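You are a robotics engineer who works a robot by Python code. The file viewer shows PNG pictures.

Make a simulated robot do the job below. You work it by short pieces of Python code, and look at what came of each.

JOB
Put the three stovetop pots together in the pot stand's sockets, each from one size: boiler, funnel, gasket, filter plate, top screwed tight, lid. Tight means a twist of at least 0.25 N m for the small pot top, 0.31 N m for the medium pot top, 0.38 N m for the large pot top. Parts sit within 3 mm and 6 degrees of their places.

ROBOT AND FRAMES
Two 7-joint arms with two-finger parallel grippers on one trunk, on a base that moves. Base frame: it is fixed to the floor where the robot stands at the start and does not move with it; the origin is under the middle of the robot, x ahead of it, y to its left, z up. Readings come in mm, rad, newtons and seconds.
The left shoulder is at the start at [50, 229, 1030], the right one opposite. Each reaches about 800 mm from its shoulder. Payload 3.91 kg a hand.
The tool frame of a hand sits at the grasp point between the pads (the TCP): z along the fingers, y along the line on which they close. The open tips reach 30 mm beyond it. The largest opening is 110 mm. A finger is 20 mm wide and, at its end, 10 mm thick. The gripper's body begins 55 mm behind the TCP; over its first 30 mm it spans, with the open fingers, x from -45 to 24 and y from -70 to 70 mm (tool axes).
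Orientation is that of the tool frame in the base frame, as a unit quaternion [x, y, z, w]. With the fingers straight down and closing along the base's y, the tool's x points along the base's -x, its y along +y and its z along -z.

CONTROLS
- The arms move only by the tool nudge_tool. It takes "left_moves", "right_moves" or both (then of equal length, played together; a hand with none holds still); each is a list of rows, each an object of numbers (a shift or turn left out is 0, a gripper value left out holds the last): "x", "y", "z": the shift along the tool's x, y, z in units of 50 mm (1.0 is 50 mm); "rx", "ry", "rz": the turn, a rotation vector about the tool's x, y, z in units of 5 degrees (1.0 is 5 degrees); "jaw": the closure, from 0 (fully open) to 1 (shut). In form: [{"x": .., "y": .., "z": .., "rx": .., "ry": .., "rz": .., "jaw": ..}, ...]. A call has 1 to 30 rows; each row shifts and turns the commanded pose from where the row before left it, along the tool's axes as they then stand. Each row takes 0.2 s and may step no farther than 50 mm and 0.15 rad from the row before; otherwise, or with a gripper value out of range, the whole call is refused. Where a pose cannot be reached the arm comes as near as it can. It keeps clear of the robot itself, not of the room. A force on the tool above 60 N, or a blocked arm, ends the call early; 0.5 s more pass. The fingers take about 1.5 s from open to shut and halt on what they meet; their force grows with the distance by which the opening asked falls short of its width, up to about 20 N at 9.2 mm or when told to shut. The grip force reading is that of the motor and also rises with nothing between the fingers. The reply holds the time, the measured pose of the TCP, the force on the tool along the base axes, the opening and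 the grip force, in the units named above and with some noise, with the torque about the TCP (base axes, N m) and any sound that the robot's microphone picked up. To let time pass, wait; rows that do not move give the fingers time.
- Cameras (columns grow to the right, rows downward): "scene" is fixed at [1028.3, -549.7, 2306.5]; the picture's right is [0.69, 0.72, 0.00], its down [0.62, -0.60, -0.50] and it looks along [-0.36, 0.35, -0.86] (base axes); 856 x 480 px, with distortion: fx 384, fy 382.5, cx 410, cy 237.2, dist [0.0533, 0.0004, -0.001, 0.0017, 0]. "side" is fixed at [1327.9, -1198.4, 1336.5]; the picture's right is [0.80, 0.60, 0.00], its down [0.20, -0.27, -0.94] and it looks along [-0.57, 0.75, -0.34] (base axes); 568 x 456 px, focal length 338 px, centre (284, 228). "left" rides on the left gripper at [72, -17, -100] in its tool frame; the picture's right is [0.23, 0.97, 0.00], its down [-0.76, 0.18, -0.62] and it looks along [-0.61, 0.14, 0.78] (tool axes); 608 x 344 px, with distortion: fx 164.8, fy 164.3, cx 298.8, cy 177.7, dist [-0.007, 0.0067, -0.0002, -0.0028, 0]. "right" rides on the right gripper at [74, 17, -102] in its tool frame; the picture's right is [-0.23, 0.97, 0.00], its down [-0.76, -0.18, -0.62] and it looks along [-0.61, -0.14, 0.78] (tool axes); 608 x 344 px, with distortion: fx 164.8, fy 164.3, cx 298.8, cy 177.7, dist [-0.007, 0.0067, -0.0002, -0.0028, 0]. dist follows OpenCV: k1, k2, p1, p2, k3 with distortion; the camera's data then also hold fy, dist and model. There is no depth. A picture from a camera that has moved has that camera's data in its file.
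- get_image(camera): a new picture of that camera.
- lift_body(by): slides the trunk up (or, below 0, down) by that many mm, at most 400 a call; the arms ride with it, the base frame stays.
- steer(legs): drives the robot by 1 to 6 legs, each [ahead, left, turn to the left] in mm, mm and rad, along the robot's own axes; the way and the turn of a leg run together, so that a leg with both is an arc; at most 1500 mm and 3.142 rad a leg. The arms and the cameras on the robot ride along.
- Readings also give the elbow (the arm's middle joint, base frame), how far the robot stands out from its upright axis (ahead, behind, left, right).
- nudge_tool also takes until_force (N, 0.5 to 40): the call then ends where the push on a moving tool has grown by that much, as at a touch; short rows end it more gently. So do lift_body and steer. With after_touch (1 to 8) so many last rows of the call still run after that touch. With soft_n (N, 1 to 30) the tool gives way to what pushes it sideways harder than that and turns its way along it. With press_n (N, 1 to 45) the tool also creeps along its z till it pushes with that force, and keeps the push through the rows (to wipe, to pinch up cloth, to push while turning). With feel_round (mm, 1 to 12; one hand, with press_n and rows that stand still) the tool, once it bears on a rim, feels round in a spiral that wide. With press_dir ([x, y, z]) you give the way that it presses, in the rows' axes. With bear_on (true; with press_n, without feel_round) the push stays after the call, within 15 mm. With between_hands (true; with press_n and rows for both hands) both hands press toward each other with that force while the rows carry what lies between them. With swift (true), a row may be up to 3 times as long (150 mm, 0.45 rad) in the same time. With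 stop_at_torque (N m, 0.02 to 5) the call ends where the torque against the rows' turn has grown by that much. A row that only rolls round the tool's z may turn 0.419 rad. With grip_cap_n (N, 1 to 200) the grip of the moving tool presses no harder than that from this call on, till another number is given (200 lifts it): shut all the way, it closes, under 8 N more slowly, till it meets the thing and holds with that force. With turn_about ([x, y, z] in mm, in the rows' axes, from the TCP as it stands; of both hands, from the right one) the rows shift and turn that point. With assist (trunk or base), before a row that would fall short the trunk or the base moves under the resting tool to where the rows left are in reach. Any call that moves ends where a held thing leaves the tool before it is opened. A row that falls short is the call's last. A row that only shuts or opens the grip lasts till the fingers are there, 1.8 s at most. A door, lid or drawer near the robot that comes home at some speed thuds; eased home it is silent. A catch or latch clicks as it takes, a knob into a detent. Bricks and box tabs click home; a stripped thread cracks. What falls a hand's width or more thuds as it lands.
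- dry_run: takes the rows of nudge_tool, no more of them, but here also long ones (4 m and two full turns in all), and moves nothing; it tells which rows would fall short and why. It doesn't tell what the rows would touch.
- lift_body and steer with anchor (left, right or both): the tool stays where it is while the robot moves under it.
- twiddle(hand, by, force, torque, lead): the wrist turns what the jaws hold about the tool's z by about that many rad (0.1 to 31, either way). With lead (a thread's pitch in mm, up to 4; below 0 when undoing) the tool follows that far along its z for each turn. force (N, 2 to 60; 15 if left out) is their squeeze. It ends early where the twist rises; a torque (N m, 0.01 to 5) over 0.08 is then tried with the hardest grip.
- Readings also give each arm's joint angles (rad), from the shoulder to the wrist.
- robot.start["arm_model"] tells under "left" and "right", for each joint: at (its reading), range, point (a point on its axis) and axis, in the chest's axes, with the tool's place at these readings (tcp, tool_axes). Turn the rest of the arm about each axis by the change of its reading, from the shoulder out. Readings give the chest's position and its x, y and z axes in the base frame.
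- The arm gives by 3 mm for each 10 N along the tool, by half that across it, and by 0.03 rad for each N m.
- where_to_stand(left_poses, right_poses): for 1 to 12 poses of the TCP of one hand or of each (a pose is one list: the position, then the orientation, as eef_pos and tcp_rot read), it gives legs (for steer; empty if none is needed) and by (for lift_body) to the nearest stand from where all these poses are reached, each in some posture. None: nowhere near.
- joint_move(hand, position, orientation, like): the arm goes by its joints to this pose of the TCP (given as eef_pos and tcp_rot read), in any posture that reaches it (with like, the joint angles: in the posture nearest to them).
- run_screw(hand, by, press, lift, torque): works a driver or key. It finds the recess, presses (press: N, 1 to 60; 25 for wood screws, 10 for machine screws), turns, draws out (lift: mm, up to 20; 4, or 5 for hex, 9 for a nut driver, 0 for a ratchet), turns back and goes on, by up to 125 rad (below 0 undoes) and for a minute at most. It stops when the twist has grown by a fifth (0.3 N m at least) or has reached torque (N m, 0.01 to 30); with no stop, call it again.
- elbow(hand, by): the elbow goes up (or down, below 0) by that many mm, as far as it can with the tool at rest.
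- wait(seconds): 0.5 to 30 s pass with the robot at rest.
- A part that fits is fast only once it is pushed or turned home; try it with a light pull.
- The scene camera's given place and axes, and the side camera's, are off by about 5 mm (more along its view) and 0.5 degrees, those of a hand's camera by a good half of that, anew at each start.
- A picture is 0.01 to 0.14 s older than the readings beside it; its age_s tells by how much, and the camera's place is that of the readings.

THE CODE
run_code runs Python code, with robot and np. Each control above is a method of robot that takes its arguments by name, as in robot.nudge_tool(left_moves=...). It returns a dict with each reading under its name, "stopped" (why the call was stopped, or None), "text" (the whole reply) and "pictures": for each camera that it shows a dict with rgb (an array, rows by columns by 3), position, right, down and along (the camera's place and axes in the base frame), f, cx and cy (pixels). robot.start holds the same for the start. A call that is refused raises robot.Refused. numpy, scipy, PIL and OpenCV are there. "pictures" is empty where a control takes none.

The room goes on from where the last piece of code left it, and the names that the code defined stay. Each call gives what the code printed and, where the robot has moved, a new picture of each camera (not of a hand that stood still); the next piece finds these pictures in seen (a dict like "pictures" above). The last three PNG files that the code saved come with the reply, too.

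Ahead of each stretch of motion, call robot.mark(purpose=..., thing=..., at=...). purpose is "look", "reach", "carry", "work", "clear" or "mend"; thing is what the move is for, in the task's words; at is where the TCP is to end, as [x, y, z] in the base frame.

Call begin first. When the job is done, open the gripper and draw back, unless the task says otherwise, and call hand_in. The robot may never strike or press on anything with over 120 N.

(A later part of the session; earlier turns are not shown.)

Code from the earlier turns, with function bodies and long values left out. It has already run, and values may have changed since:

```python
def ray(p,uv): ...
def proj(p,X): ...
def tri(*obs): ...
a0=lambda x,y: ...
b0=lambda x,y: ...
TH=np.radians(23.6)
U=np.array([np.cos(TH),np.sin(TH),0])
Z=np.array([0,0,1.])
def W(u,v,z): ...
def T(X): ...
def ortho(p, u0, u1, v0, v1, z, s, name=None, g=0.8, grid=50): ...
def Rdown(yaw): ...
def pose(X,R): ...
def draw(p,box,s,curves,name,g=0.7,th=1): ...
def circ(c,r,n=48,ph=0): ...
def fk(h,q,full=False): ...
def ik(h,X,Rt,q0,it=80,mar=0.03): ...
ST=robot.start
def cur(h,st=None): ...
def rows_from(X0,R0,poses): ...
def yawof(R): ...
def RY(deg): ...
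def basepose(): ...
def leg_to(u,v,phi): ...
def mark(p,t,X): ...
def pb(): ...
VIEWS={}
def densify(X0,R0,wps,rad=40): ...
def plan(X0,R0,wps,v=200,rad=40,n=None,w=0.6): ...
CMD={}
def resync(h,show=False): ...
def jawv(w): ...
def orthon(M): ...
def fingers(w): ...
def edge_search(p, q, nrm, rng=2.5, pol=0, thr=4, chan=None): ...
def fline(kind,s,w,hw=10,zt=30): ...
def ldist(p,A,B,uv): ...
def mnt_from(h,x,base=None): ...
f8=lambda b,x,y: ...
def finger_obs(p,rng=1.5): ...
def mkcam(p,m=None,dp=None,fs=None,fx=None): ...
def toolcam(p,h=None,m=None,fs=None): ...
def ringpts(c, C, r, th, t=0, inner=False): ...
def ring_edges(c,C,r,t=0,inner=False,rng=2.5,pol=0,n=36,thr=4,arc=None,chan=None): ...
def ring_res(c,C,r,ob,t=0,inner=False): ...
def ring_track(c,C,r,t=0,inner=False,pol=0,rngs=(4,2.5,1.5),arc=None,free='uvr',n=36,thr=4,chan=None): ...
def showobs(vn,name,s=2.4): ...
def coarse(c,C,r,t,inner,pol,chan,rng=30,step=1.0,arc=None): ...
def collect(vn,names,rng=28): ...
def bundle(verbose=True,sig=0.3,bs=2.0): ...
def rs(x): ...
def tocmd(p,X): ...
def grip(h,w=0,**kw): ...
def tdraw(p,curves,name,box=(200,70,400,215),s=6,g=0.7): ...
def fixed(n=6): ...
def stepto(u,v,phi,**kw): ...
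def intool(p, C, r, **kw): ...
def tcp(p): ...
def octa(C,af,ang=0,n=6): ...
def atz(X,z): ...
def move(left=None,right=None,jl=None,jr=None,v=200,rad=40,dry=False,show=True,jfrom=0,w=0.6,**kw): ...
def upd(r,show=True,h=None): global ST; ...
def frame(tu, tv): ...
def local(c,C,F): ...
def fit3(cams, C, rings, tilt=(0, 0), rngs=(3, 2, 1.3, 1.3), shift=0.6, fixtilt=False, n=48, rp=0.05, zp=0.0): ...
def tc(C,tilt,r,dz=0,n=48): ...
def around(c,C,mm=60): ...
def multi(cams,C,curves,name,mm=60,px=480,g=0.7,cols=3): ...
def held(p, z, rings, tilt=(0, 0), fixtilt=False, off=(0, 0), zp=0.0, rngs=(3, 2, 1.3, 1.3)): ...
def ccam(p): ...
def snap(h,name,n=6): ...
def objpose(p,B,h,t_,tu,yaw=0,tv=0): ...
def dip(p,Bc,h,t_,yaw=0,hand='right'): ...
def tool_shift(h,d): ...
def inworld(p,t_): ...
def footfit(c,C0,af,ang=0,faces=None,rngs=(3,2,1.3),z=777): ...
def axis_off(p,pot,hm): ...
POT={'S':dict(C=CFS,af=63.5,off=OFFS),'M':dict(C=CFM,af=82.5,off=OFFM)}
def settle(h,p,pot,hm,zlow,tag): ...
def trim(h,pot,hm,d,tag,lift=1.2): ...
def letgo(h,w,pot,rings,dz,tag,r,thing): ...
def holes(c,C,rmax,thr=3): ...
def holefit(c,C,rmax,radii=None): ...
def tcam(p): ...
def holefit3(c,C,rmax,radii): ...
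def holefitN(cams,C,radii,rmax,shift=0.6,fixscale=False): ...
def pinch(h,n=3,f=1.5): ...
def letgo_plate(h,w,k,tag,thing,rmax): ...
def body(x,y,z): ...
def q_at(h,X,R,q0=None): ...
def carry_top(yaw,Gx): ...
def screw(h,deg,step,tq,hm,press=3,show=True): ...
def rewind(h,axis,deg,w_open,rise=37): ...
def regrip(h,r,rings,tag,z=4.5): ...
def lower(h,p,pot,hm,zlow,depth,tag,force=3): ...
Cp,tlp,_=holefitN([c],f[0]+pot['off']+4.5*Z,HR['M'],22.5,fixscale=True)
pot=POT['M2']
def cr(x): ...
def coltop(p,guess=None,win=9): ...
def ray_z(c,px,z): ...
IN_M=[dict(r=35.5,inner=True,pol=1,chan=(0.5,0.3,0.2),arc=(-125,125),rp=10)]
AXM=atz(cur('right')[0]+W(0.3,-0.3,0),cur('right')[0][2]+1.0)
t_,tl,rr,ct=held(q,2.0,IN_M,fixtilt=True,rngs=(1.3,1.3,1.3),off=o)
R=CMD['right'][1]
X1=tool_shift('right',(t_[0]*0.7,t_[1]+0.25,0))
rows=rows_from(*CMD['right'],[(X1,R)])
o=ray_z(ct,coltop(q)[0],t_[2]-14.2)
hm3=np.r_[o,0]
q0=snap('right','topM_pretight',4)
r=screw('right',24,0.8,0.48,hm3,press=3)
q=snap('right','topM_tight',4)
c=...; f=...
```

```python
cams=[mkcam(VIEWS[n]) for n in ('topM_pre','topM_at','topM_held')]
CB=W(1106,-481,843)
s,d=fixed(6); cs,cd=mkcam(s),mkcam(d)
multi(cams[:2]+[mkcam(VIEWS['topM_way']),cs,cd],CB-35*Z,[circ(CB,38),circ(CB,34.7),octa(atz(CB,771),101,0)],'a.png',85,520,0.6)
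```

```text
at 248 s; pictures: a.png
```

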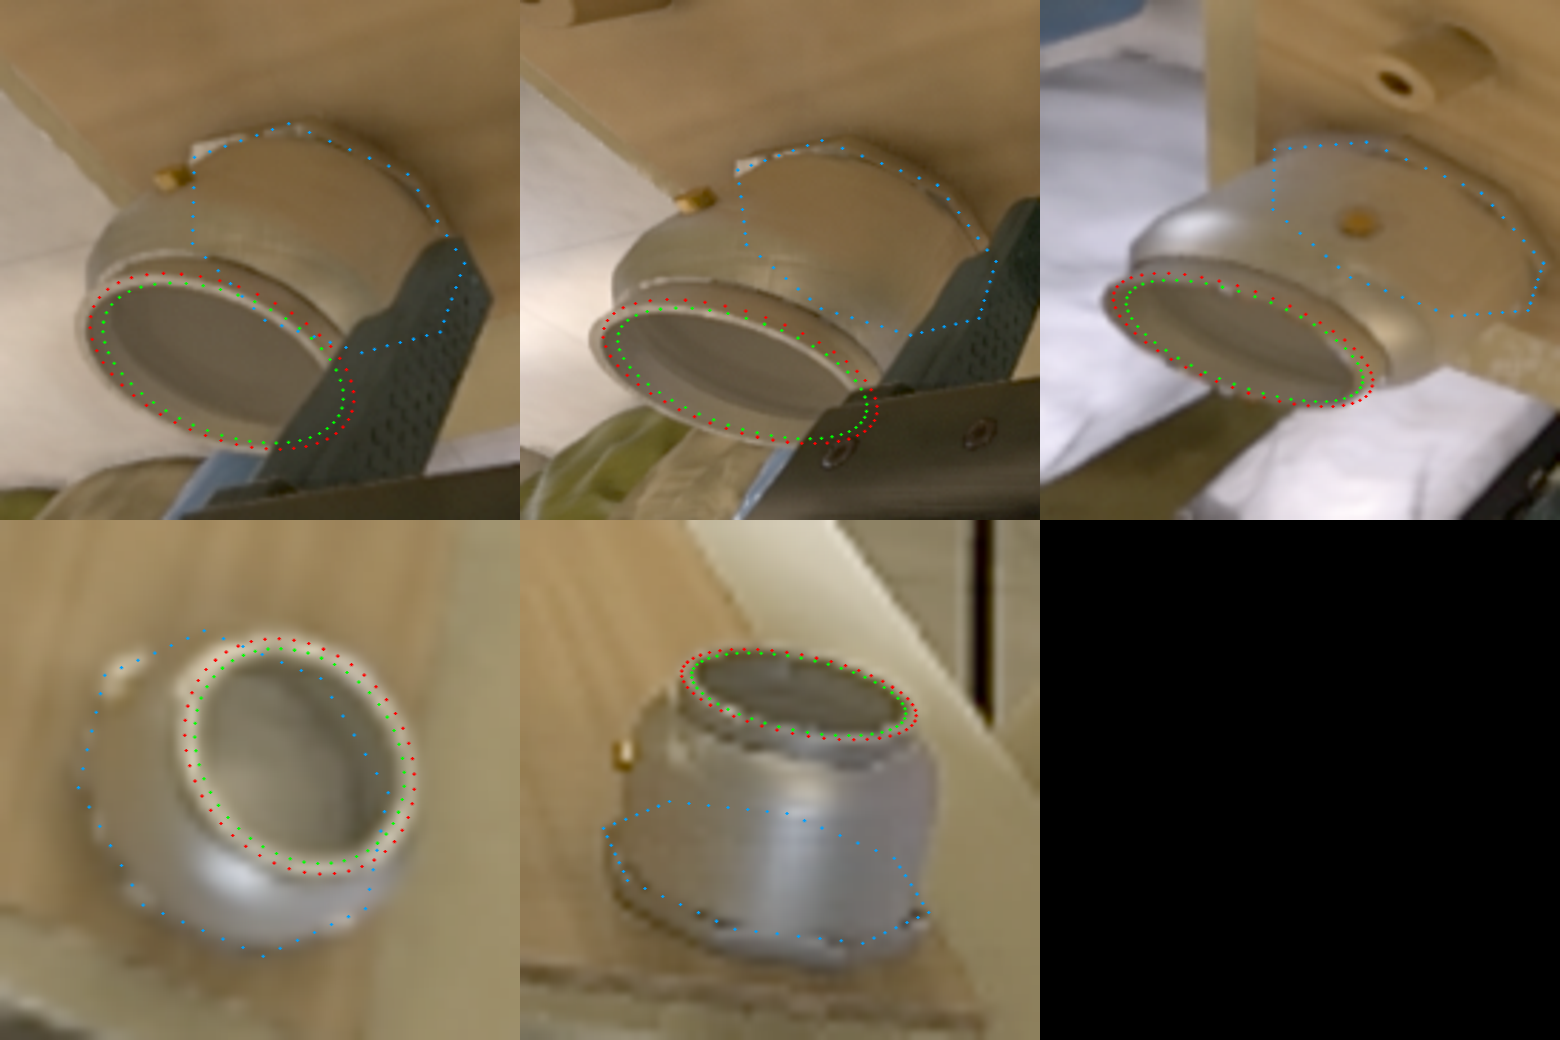

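```python
X,R=CMD['right']; mark('clear','top of the medium pot',X+45*Z); grip('right',92)
q=snap('right','topM_free',4); t2,tl,rr,ct=held(q,2,IN_M,fixtilt=True,rngs=(1.3,1.3,1.3),off=ray_z(tcam(q),coltop(q)[0],-16.2)); RIM_M=inworld(q,t2); print('rim M',T(RIM_M))
LG=W(946.5,193.7,755)
mark('reach','lid of the medium pot',atz(LG,800))
move(right=[(X+48*Z,R,14),(W(720,-330,968),RY(-80),40),(W(880,-465,960),RY(0))],left=[(W(915,180,890),RY(5),50),(atz(LG,832)-5*U,RY(5))],jl=34,v=200,w=0.7)
p=snap('left','lidG_pre',6); c=mkcam(p)
multi([c],LG+10*Z,[circ(LG,38),circ(LG+27*Z,8.5)],'a.png',60,800,0.6)
pr=snap('right','boL_far',6)
```

```text
t=248.2 stop=None
 right uvz=[ 642.01 -264.23  910.5 ] yaw=-111.2 tilt=[0. 0.] F=[-0.38 -0.38 -0.1 ] M=[-0.01  0.01 -0.01] open=91.8 grip=0.1 q=[ 1.33  0.39 -1.54  2.27 -1.78  1.67  0.66]
 stops so far: 1
C [ 1.05 -0.52 -1.64] tilt [-0. -0.] r [35.5] sd [0.31 0.12 0.36 0.01 0.01 0.1 ] [(0, 0, 34, 0.09)]
rim M [ 641.2  -264.03  910.38]
t=252.1 stop=None
 left uvz=[942.12 191.65 832.1 ] yaw=5.2 tilt=[ 0.09 -0.13] F=[ 0.4   0.15 -0.6 ] M=[-0.02 -0.02 -0.03] open=34.5 grip=0.0 q=[ 1.32  0.78 -1.55  0.9  -1.61  1.34 -2.94]
 right uvz=[ 882.04 -463.93  960.4 ] yaw=0.3 tilt=[-0.2   0.16] F=[-0.12 -0.27 -0.4 ] M=[-0.03 -0.02 -0.04] open=91.8 grip=0.0 q=[ 1.45  0.78 -1.39  1.58 -1.66  1.66 -2.36]
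 stops so far: 1
  err left [ 0.62 -2.05  0.1 ]
  err right [2.04 1.07 0.4 ]
at 252 s; pictures: scene, right, left, side, a.png
```

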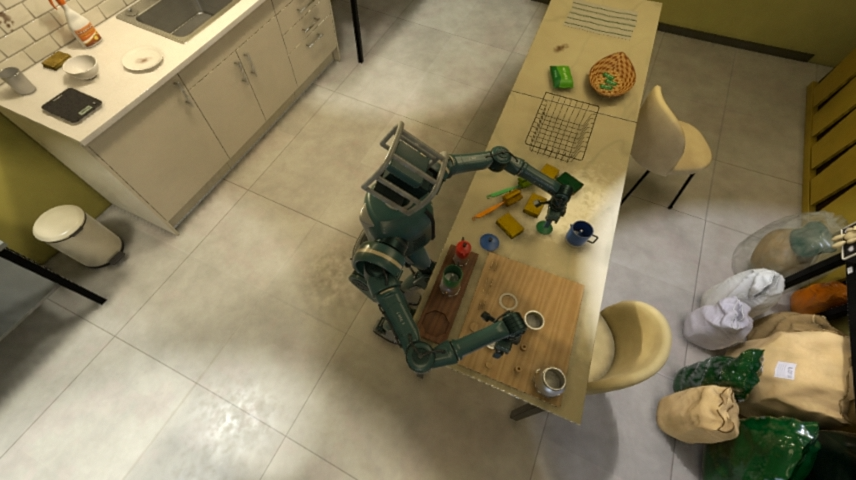

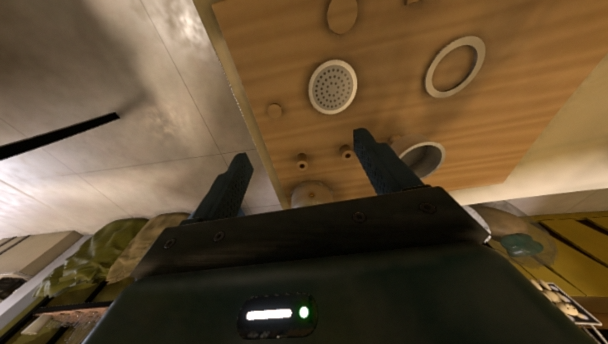

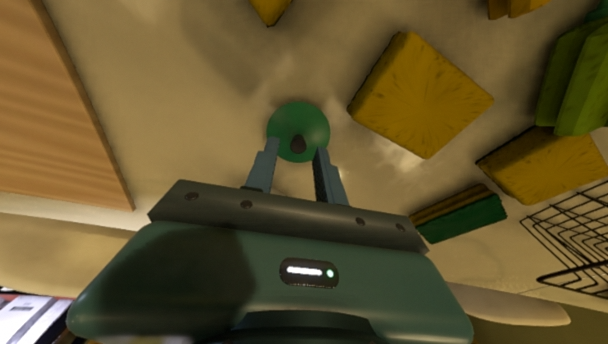

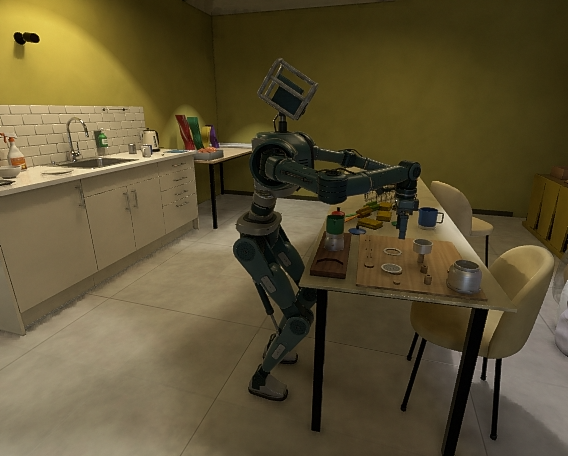

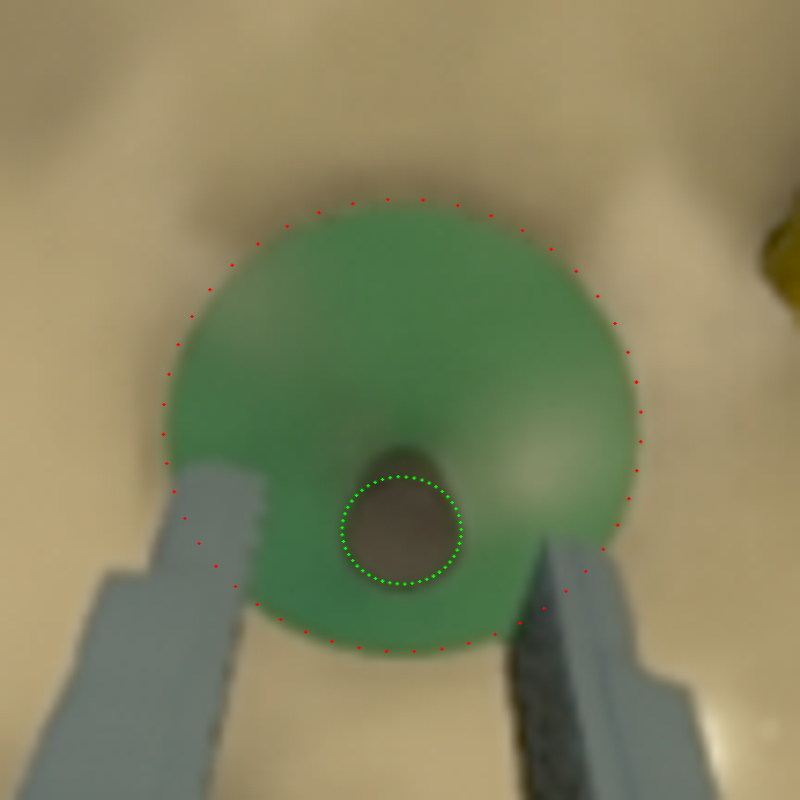

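```python
LID_M=[dict(r=38.0,pol=1,chan=(1,-0.5,0),t=1.5,rp=8)]
C,tl,rr=fit3([c],LG,LID_M,fixtilt=True)
KN=[dict(r=8.5,pol=1,chan=(-0.6,1,0),rp=8,arc=(-110,110))]
K,_,kr=fit3([c],C+27*Z,KN,fixtilt=True,zp=5,rngs=(2,1.3,1.3))
# knob height if it lies on the lid's axis
px=proj(c,K[None])[0]
for z in (25,27,29,31): print(z,ray_z(c,px,C[2]+z)-T(C)[:2])
kb=np.array([[ray_z(c,proj(c,(C+z*Z)[None])[0],C[2]+z)] for z in (0,)])
multi([c],LG+10*Z,[circ(C,38),circ(K,8.5),circ(C+13*Z,6.5),circ(C+16*Z,6.5)],'a.png',40,800,0.6)
```

```text
C [947.69 194.14 754.92] tilt [-0. -0.] r [38.] sd [0.28 0.26 0.81 0.01 0.01 0.12] [(0, 0, 40, 0.08)]
C [947.59 194.02 781.94] tilt [-0. -0.] r [8.63] sd [0.19 0.15 0.2  0.01 0.01 0.09] [(0, 0, 48, 0.08)]
25 [0.92 0.2 ]
27 [-0.09 -0.12]
29 [-1.1  -0.44]
31 [-2.11 -0.76]
at 252 s; pictures: a.png
```

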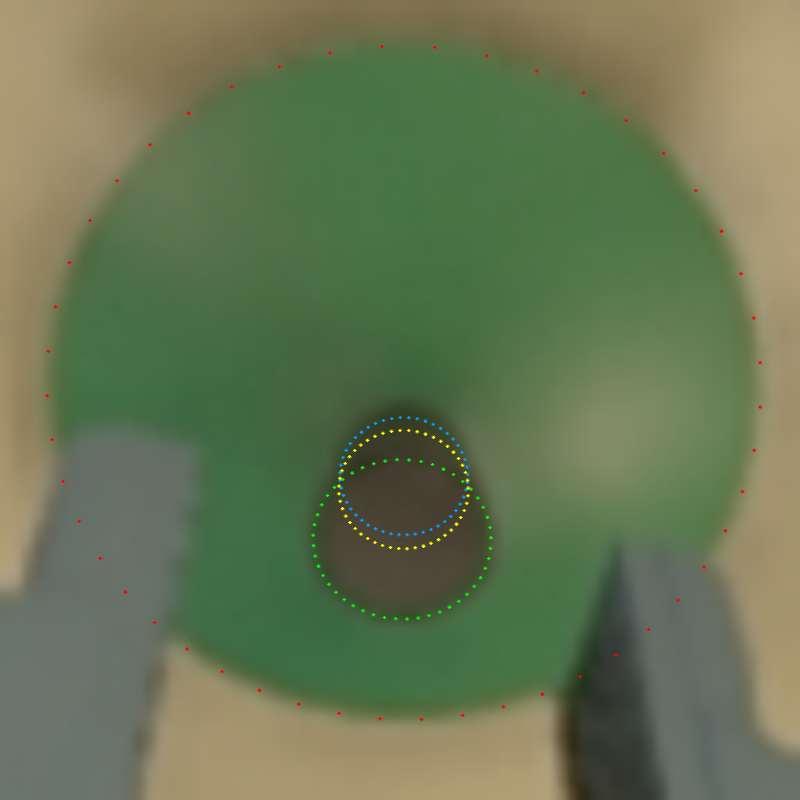

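```python
LG=C; G=tocmd(p,LG+45*Z); R=RY(14)
move(left=[(G+16*Z,R,8),(G,R)],v=70)
p=snap('left','lidG_at',5); t_,tl,rr,ct=held(p,45,LID_M,fixtilt=True)
assert np.hypot(*t_[:2])<3 and abs(t_[2]+45)<3
X1=tool_shift('left',(t_[0]*0.7,t_[1],0)); rows=rows_from(*CMD['left'],[(X1,R)]) if np.hypot(*t_[:2])>0.6 else []
if rows: rows[0]['jaw']=jawv(24); CMD['left']=(X1,R)
upd(robot.nudge_tool(left_moves=rows+[{'jaw':1.0}]),True,'left')
p=snap('left','lidG_held',5); t_,tl,rr,ct=held(p,45,LID_M)
multi([ct],W(*t_)+10*Z,[tc(W(*t_),tl,38)],'a.png',55,700,0.6)
```

```text
t=253.2 stop=None
 left uvz=[946.19 196.21 800.8 ] yaw=14.1 tilt=[-0.01 -0.11] F=[-0.61  0.6  -0.2 ] M=[ 0.01 -0.   -0.03] open=34.5 grip=0.0 q=[ 1.26  0.72 -1.55  0.76 -1.6   1.28 -2.85]
 stops so far: 1
  err left [-0.33 -0.46  0.83]
C [ -0.24  -1.45 -45.23] tilt [-0. -0.] r [38.] sd [0.27 0.2  0.64 0.01 0.01 0.12] [(0, 0, 39, 0.07)]
t=253.9 stop=None
 left uvz=[946.9 193.6 799.5] yaw=14.0 tilt=[ 0.1  -0.12] F=[ 0.42 -0.29  0.8 ] M=[ 0.02  0.01 -0.03] open=16.7 grip=19.8 q=[ 1.26  0.72 -1.55  0.78 -1.6   1.28 -2.84]
 stops so far: 1
C [  0.77   0.14 -44.53] tilt [-0.23 -0.1 ] r [38.] sd [0.29 0.24 0.75 0.82 0.92 0.12] [(0, 0, 38, 0.1)]
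at 254 s; pictures: scene, left, side, a.png
```

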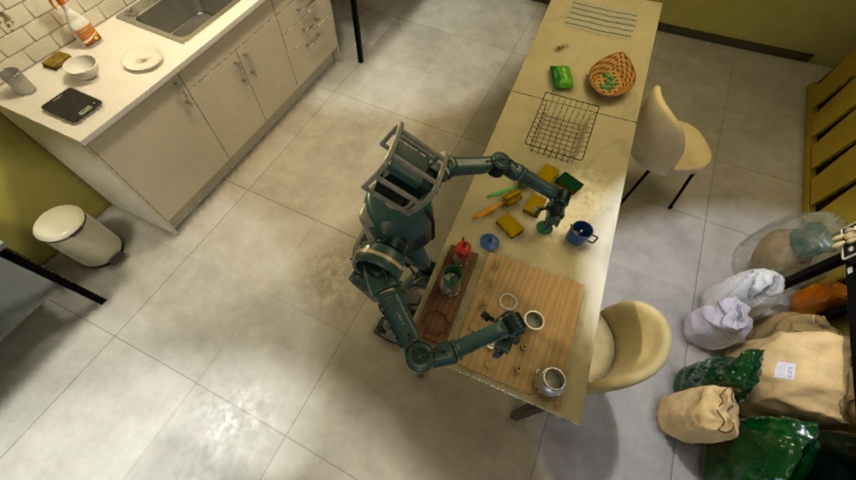

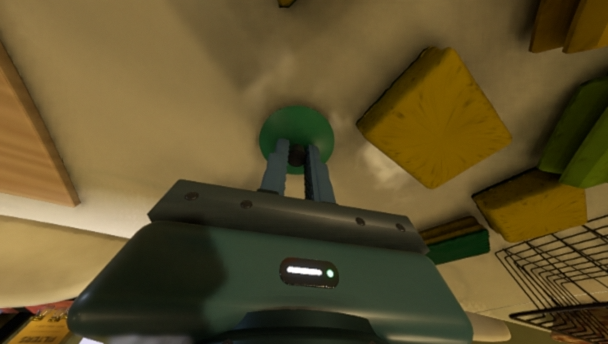

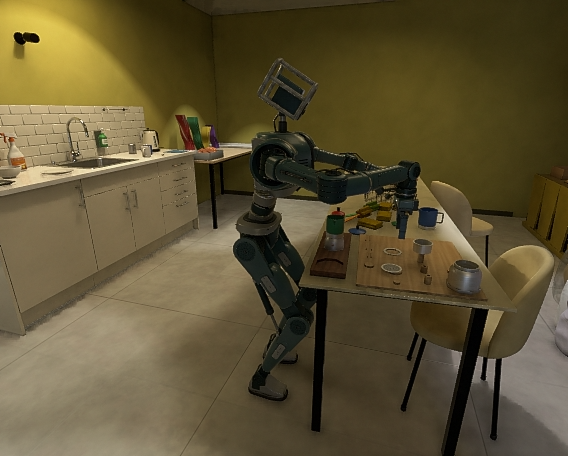

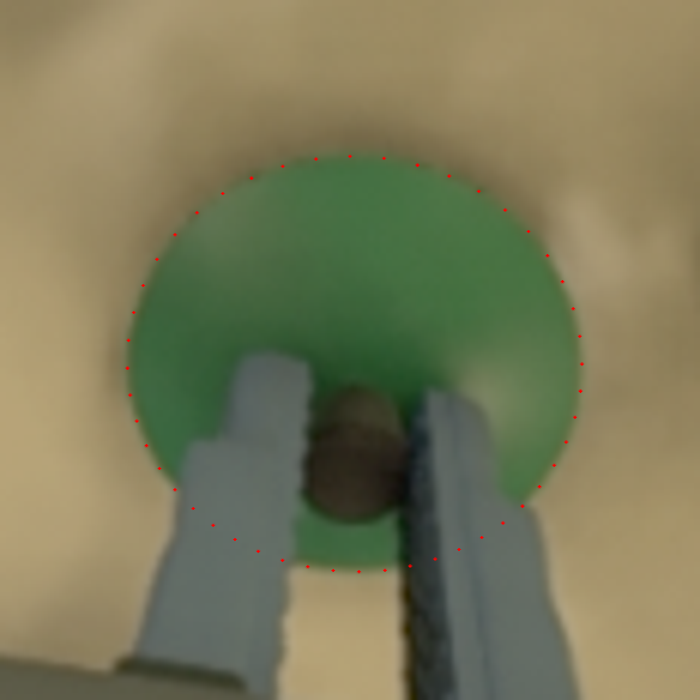

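```python
X,R=CMD['left']; mark('carry','lid of the medium pot',atz(RIM_M,957))
move(left=[(X+70*Z,R,45),(W(790,-40,985),RY(30),90),(W(682,-230,988),RY(40))],v=240)
p=snap('left','lidG_way',6); c=mkcam(p)
t_,tl,rr,ct=held(p,44.6,LID_M)
Cr,tlr,rr=fit3([c],RIM_M,[dict(r=38,pol=1,chan=(1,-0.5,0),rp=10),dict(r=35.5,inner=True,pol=1,chan=(0.5,0.3,0.2),rp=10)],fixtilt=True,rngs=(2,1.3,1.3))
multi([c],RIM_M-10*Z,[circ(Cr,38),circ(Cr,35.5),circ(Cr-14.2*Z,4)],'a.png',70,900,0.6)
```

```text
t=257.1 stop=None
 left uvz=[ 678.43 -231.58  986.9 ] yaw=39.9 tilt=[0. 0.] F=[-0.05 -0.85  0.3 ] M=[-0.01  0.02  0.  ] open=16.7 grip=20.1 q=[ 1.61  0.27 -1.52  2.07 -1.51  1.61 -0.64]
 stops so far: 1
  err left [-3.57 -1.58 -1.1 ]
C [  0.96   0.26 -44.82] tilt [-0.4   0.15] r [38.] sd [0.4  0.24 0.8  1.29 1.1  0.12] [(0, 0, 27, 0.08)]
C [ 642.01 -264.21  908.76] tilt [ 0. -0.] r [38.  35.5] sd [0.12 0.16 0.73 0.01 0.01 0.1  0.1 ] [(0, 0, 33, 0.13)]
at 257 s; pictures: scene, left, side, a.png
```

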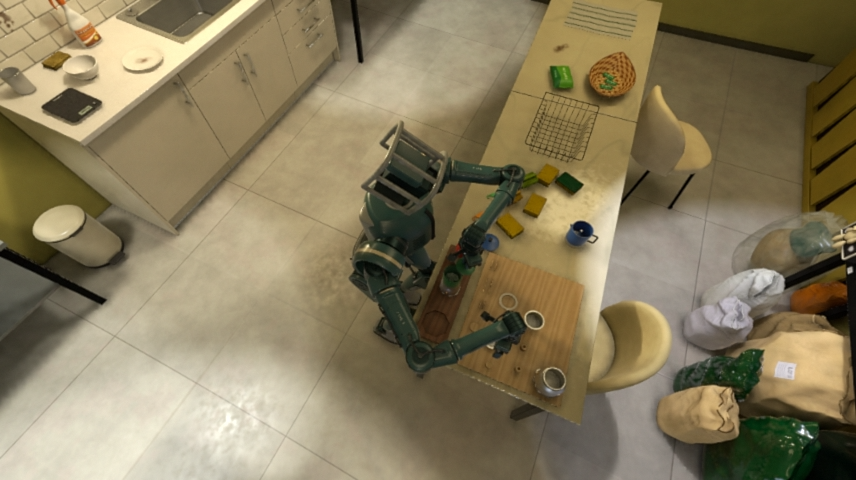

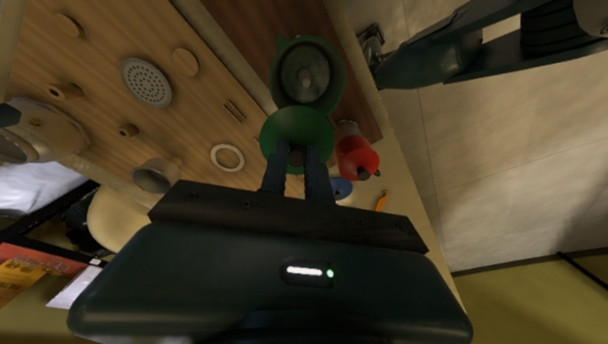

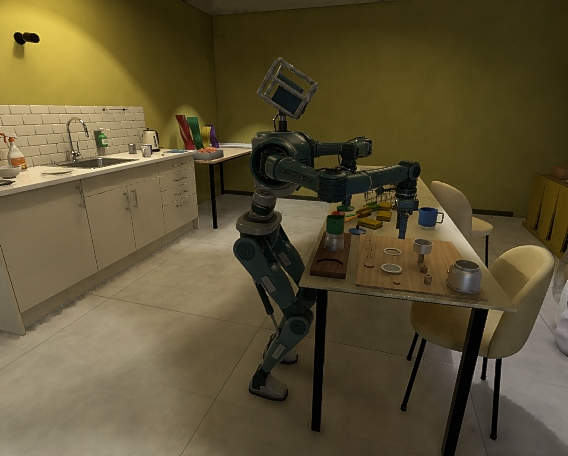

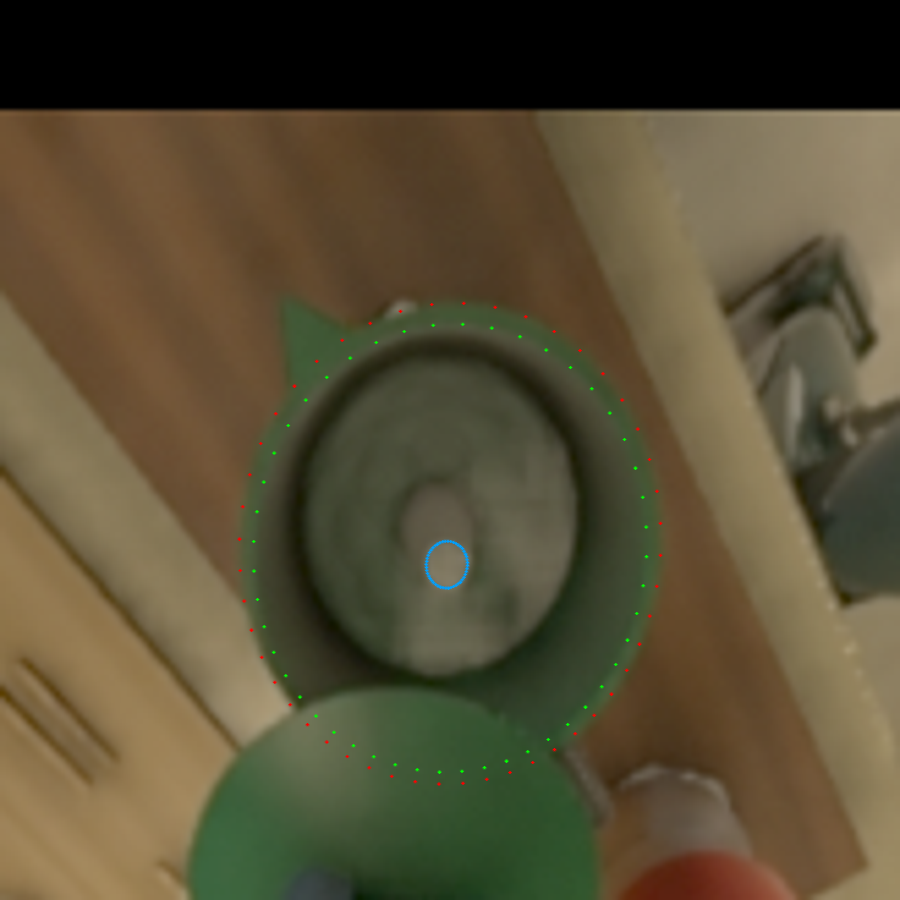

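```python
HL=np.array([0.85,0.2,-44.7]); R=CMD['left'][1]; RIM_M=atz(Cr,909.5)
G=tocmd(p,RIM_M+(47+15)*Z-(R*RY(0).inv()).apply(W(HL[0],HL[1],0)))
move(left=[(G+8*Z,R,8),(G,R)],v=70)
p=snap('left','lidG_over',6); c=mkcam(p)
f=footfit(c,pot['C'],pot['af'],ang=-3); print('foot',T(f[0]),f[1:],'lid',T(inworld(p,HL)),'rim',T(RIM_M))
multi([c],RIM_M-0*Z,[circ(RIM_M,38),circ(inworld(p,HL),38),octa(f[0],82.5,f[1]-3)],'a.png',60,900,0.6)
```

```text
t=258.8 stop=None
 left uvz=[ 642.47 -264.43  970.4 ] yaw=39.9 tilt=[0. 0.] F=[ 0.35  0.06 -1.1 ] M=[ 0.    0.03 -0.04] open=16.7 grip=20.1 q=[ 1.59  0.13 -1.55  2.08 -1.55  1.58 -0.5 ]
 stops so far: 1
  err left [-2.29 -1.67 -1.53]
foot [ 642.28 -264.64  777.  ] (np.float64(0.16180866033723862), 26, 0.15858402888606948) lid [ 643.78 -263.81  925.82] rim [ 642.01 -264.21  909.5 ]
at 259 s; pictures: scene, left, side, a.png
```

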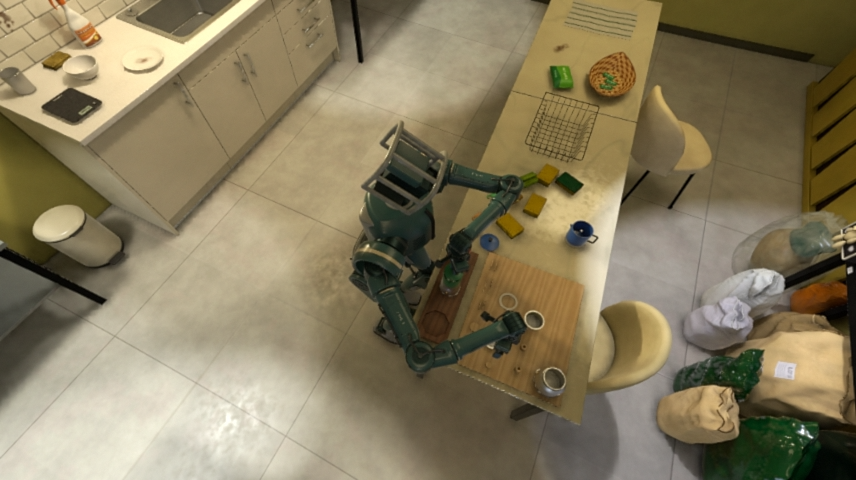

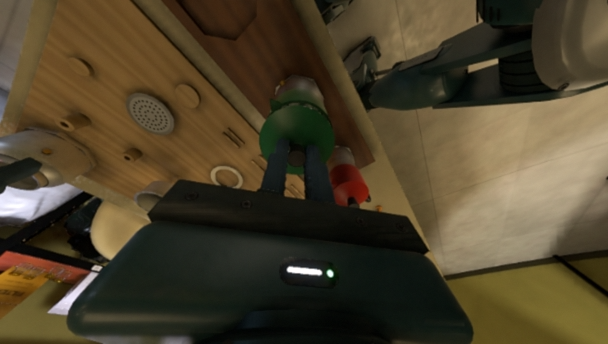

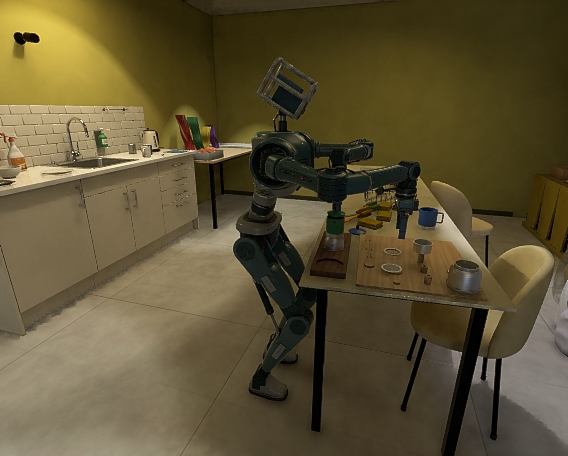

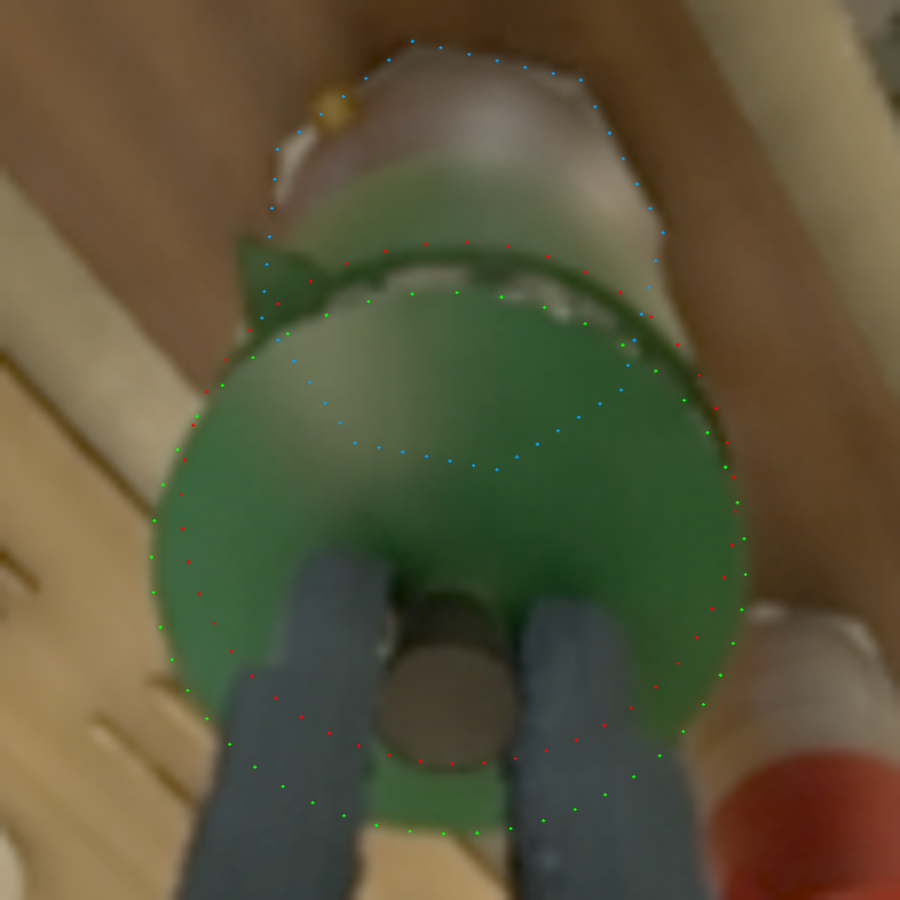

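```python
POT['M3']=dict(C=f[0].copy(),af=82.5,off=W(-0.15,0.35,132.5)); pot=POT['M3']
q=lower('left',p,pot,HL,964.5,14,'lidG_low',force=3)
c=mkcam(q); t_,tl,rr,ct=held(q,44.6,LID_M); print('lid',T(inworld(q,HL)))
multi([c],RIM_M,[circ(RIM_M,38)],'a.png',60,900,0.6)
```

```text
off [ -1.65  -0.47 -16.32] (np.float64(-2.5391569295702685), 26, 0.1539073888483245)
off [ -1.42   0.3  -11.92] (np.float64(-2.8552482553526413), 25, 0.10617303833307781)
t=261.6 stop=stopped in row 7 (left hand): the force on the tool changed by as much as was asked; the commanded pose now lies on the row's line, as far along as the tool got
 left uvz=[ 641.79 -264.24  955.6 ] yaw=39.9 tilt=[0. 0.] F=[ 0.59 -0.15  0.4 ] M=[-0.02 -0.02 -0.03] open=16.7 grip=19.2 q=[ 1.56  0.13 -1.59  2.08 -1.59  1.56 -0.49]
 stops so far: 1
  cmd [ 641.98 -262.99  955.6 ]
off [ 0.12 -0.35 -0.87] (np.float64(-3.2287281999043684), 27, 0.16364734866583633)
C [  1.08   0.12 -44.57] tilt [ 0.22 -0.2 ] r [38.] sd [0.3  0.28 0.8  0.99 1.14 0.12] [(0, 0, 30, 0.1)]
lid [ 642.86 -263.41  910.37]
at 262 s; pictures: scene, left, side, a.png
```

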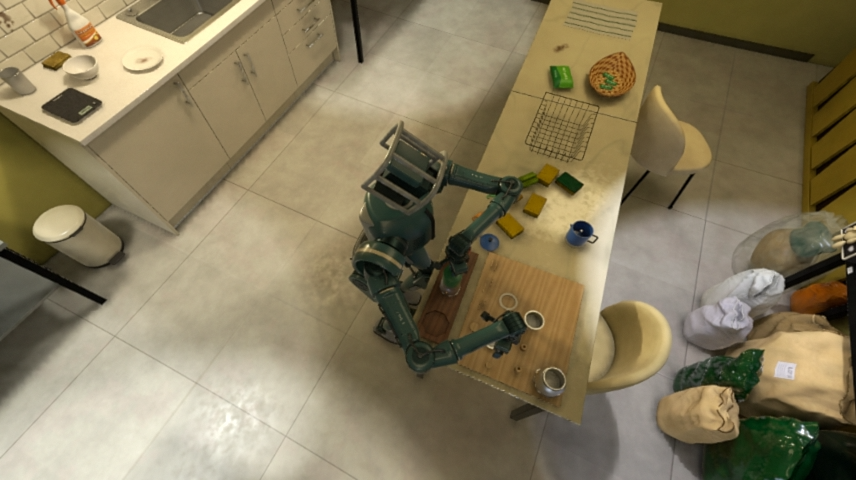

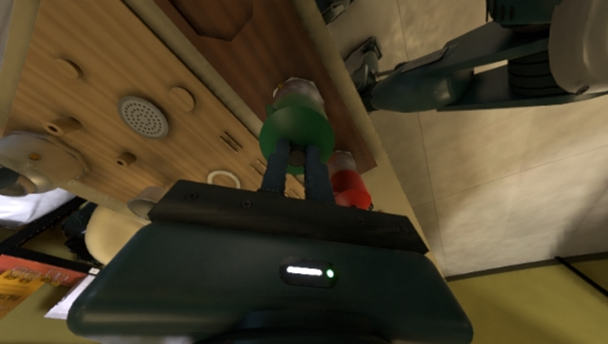

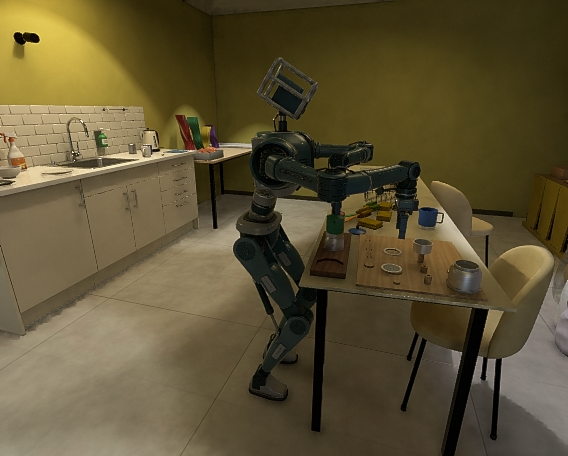

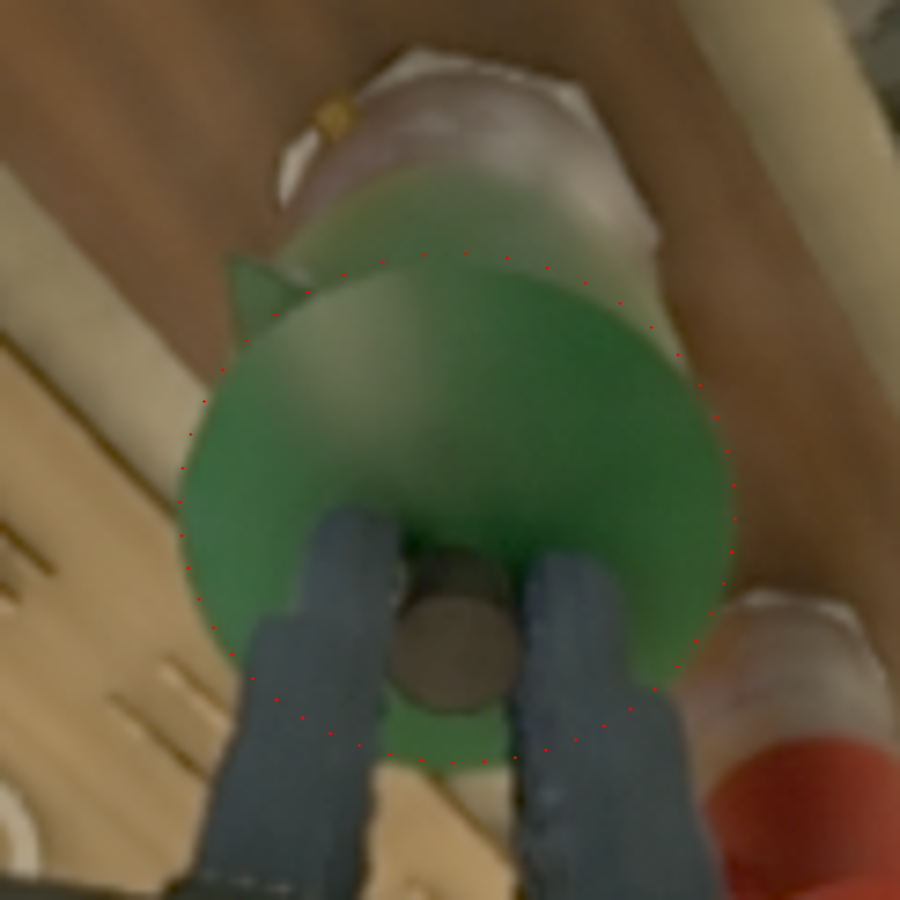

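```python
X,R=cur('left'); mark('work','lid of the medium pot',X)
upd(robot.nudge_tool(left_moves=[{'z':0}]*5,press_n=8),True,'left'); CMD['left']=cur('left'); X,R=CMD['left']
PK=W(715,70,975)
mark('clear','lid of the medium pot',PK); grip('left',32)
q=snap('left','lidG_free',4); multi([mkcam(q)],RIM_M,[circ(RIM_M,38)],'a.png',60,700,0.6)
move(left=[(X+45*Z,R,22),(W(690,-130,1000),RY(70),60),(PK,RY(115))],v=220,w=0.7)
c0,h0=basepose(); c0=T(c0); print(c0)
def equiv(X,yaw,st):
    d=T(X)[:2]-st[:2]; a=np.radians(PHI()-st[2]); d=np.array([[np.cos(a),-np.sin(a)],[np.sin(a),np.cos(a)]])@d
    c0=T(basepose()[0]); return W(c0[0]+d[0],c0[1]+d[1],X[2]),RY(yaw+PHI()-st[2])
def PHI(): A=np.array(ST['chest axes']); return np.degrees(np.arctan2(A[0,1],A[0,0])-TH)
def reach(h,poses,st):
    ps=[equiv(X,y,np.array(st,float)) for X,y in poses]; rows=rows_from(*CMD[h],ps)
    return robot.dry_run(**{h+'_moves':rows})['text'][:230]
for ph in (27,28,29,30):
    print(ph,reach('right',[(W(1100,-481,915),0),(W(1106,-481,864),0),(W(1106,-481,900),0)],(374,-227,ph)))
```

```text
t=262.7 stop=None
 left uvz=[ 641.75 -264.33  955.6 ] yaw=39.9 tilt=[0. 0.] F=[-0.94  0.85  8.2 ] M=[0.05 0.03 0.02] open=16.7 grip=20.6 q=[ 1.56  0.13 -1.59  2.08 -1.59  1.56 -0.49]
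 stops so far: 1
t=263.8 stop=None
 left uvz=[ 641.79 -264.24  955.7 ] yaw=39.9 tilt=[0. 0.] F=[-0.18  0.84  0.  ] M=[-0.   -0.01  0.02] open=32.8 grip=0.0 q=[ 1.56  0.13 -1.59  2.08 -1.59  1.56 -0.49]
 stops so far: 1
t=266.6 stop=None
 left uvz=[714.33  70.41 969.7 ] yaw=115.1 tilt=[0. 0.] F=[-0.19  0.3  -0.6 ] M=[-0.01  0.   -0.02] open=32.8 grip=0.1 q=[ 1.52  1.33 -1.5   2.25 -1.57  1.59 -0.21]
 stops so far: 1
  err left [-0.67  0.41 -5.3 ]
[ 374.63 -228.82 1155.3 ]
27 every row is in reach
28 every row is in reach
29 every row is in reach
30 every row is in reach
at 267 s; pictures: scene, left, side, a.png
```

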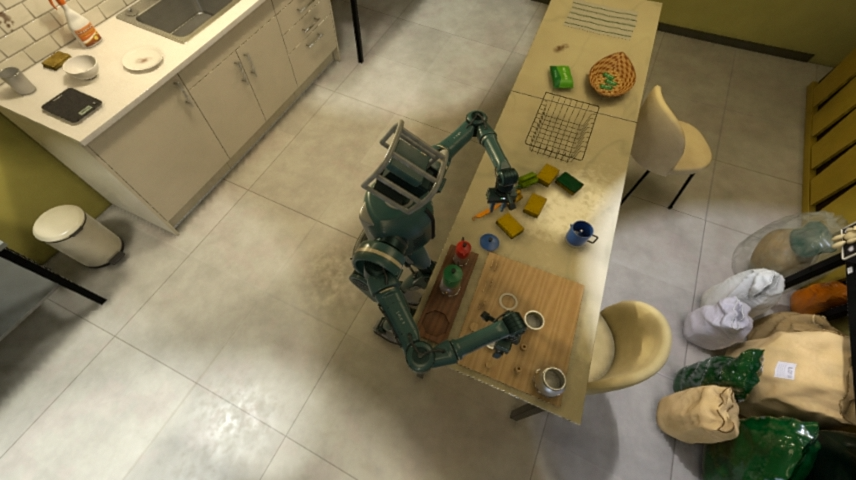

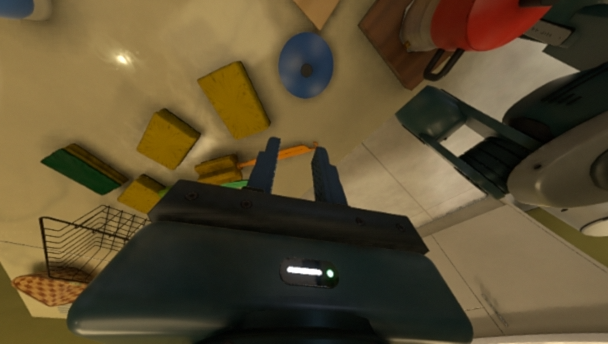

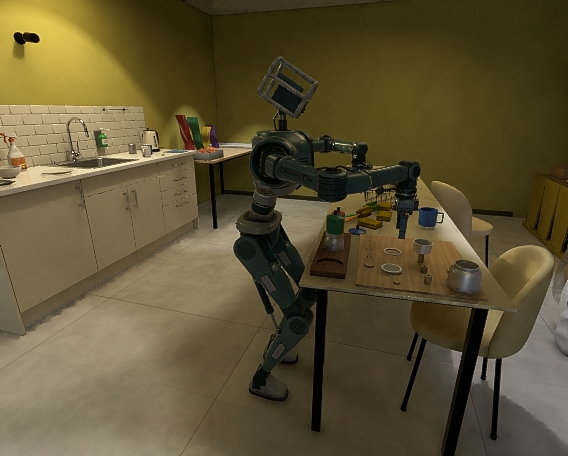

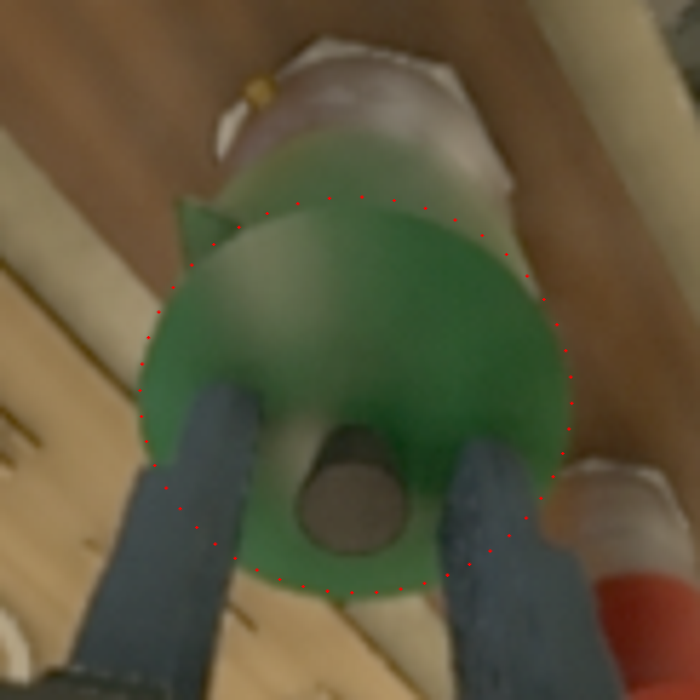

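```python
for ph in (18,20,22,24,26):
    print(ph,reach('right',[(W(1100,-481,915),0),(W(1108,-483,864),0),(W(1108,-483,900),0)],(374,-227,ph)))
print()
for st in [(374,-227,0),(374,-186,0),(374,-150,0),(374,-120,0),(374,-227,-8),(374,-227,-12),(374,-186,-5)]:
    print(st,'socket',reach('right',[(W(700,-436,880),0),(W(642.5,-435.5,900),0),(W(642.5,-435.5,868),0)],st)[:120])
    print(st,'funnel',reach('right',[(W(991,-299,900),0),(W(991.5,-299,866),0),(W(991.5,-299,930),0)],st)[:120])
```

```text
18 right hand would fall short: row 1, 2, 3 (row 1: joint 7 at its end (1 is at the shoulder); short by 9.0 mm and 0.017 rad; no clear posture reaches the last pose from here; it does with the base 100.0 mm ahead and 0.0 to the left;
20 right hand would fall short: row 2, 3 (row 2: joint 7 at its end (1 is at the shoulder); short by 51.0 mm and 0.0 rad; no clear posture reaches the last pose from here; it does with the base 100.0 mm ahead and 0.0 to the left; it 
22 right hand would fall short: row 2, 3 (row 2: joint 7 at its end (1 is at the shoulder); short by 26.0 mm and 0.0 rad; another posture of the arm reaches the last pose; with assist the robot looks for a place from which the rows a
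24 right hand would fall short: row 2 (row 2: joint 7 at its end (1 is at the shoulder); short by 10.0 mm and 0.0 rad; another posture of the arm reaches the last pose; with assist the robot looks for a place from which the rows are 
26 every row is in reach

(374, -227, 0) socket every row is in reach
(374, -227, 0) funnel every row is in reach
(374, -186, 0) socket every row is in reach
(374, -186, 0) funnel every row is in reach
(374, -150, 0) socket every row is in reach
(374, -150, 0) funnel every row is in reach
(374, -120, 0) socket every row is in reach
(374, -120, 0) funnel every row is in reach
(374, -227, -8) socket every row is in reach
(374, -227, -8) funnel right hand would fall short: row 1, 2, 3 (row 1: the arm is stretched; short by 20.0 mm and 0.017 rad; no clear posture 
(374, -227, -12) socket every row is in reach
(374, -227, -12) funnel right hand would fall short: row 1, 2, 3 (row 1: the arm is stretched; short by 41.0 mm and 0.035 rad; no clear posture 
(374, -186, -5) socket every row is in reach
(374, -186, -5) funnel every row is in reach
at 267 s; pictures: scene, side
```

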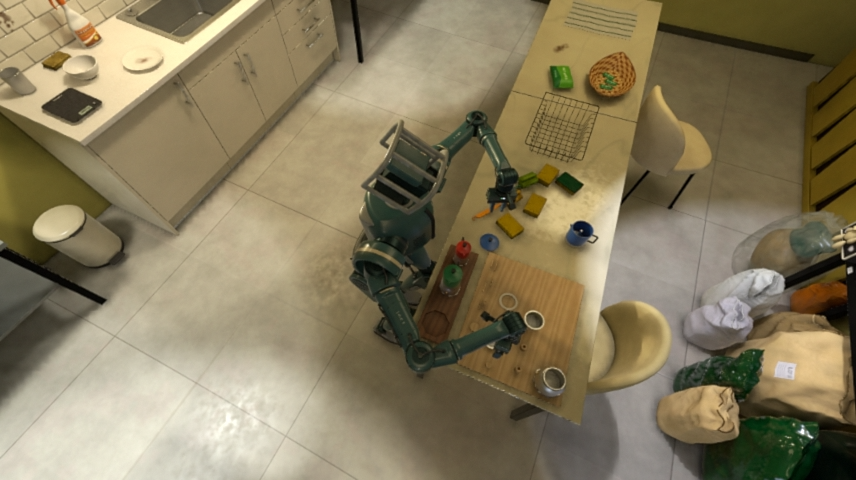

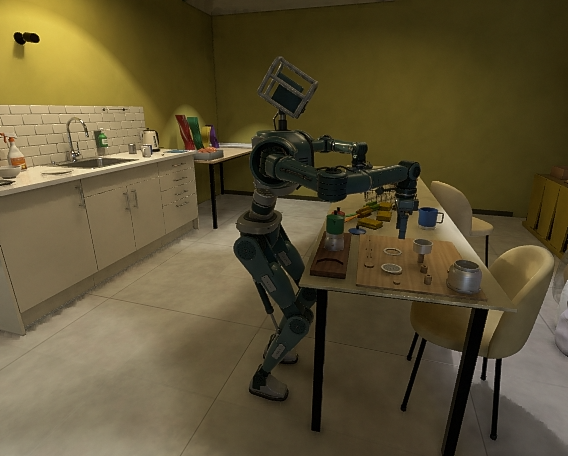

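```python
CB=W(1106,-482,843)
mark('reach','boiler of the large pot',atz(CB,864))
r=stepto(374,-227.5,29.5,anchor='right'); CMD['left']=cur('left')
if r['stopped']: CMD['right']=cur('right')
move(right=[(W(1080,-476,925),RY(-18),30),(W(1100,-480,898),RY(-20))],jr=104,v=200)
p=snap('right','boL_pre',6); c=mkcam(p)
multi([c],CB-25*Z,[circ(CB,40),circ(CB,34.7),octa(atz(CB,771),101,0)],'a.png',85,900,0.6)
```

```text
t=271.2 stop=None
 left uvz=[520.58 200.67 969.2 ] yaw=144.7 tilt=[0. 0.] F=[0.12 0.27 1.2 ] M=[0.04 0.02 0.01] open=32.8 grip=0.0 q=[ 1.52  1.33 -1.49  2.25 -1.56  1.61 -0.21]
 right uvz=[ 882.3  -460.33  960.8 ] yaw=0.5 tilt=[-0.11  0.02] F=[ 0.15 -0.4  -0.1 ] M=[ 0.01 -0.   -0.01] open=91.8 grip=0.0 q=[ 1.32  1.67 -1.35  2.02 -1.55  1.54 -2.29]
 stops so far: 1
base [ 373.14 -225.99 1152.3 ] 29.742370726679646
  err left [-194.42  130.67   -5.8 ] 29.69
  err right [2.3  4.67 0.8 ] 0.53
t=273.3 stop=None
 right uvz=[1102.04 -472.41  898.5 ] yaw=-19.4 tilt=[0. 0.] F=[-0.04 -0.09 -0.6 ] M=[-0.01 -0.04  0.02] open=103.7 grip=0.0 q=[ 1.32  1.01 -1.32  0.77 -1.7   1.51 -2.53]
 stops so far: 1
  err right [2.04 7.59 0.5 ]
at 273 s; pictures: scene, right, left, side, a.png
```

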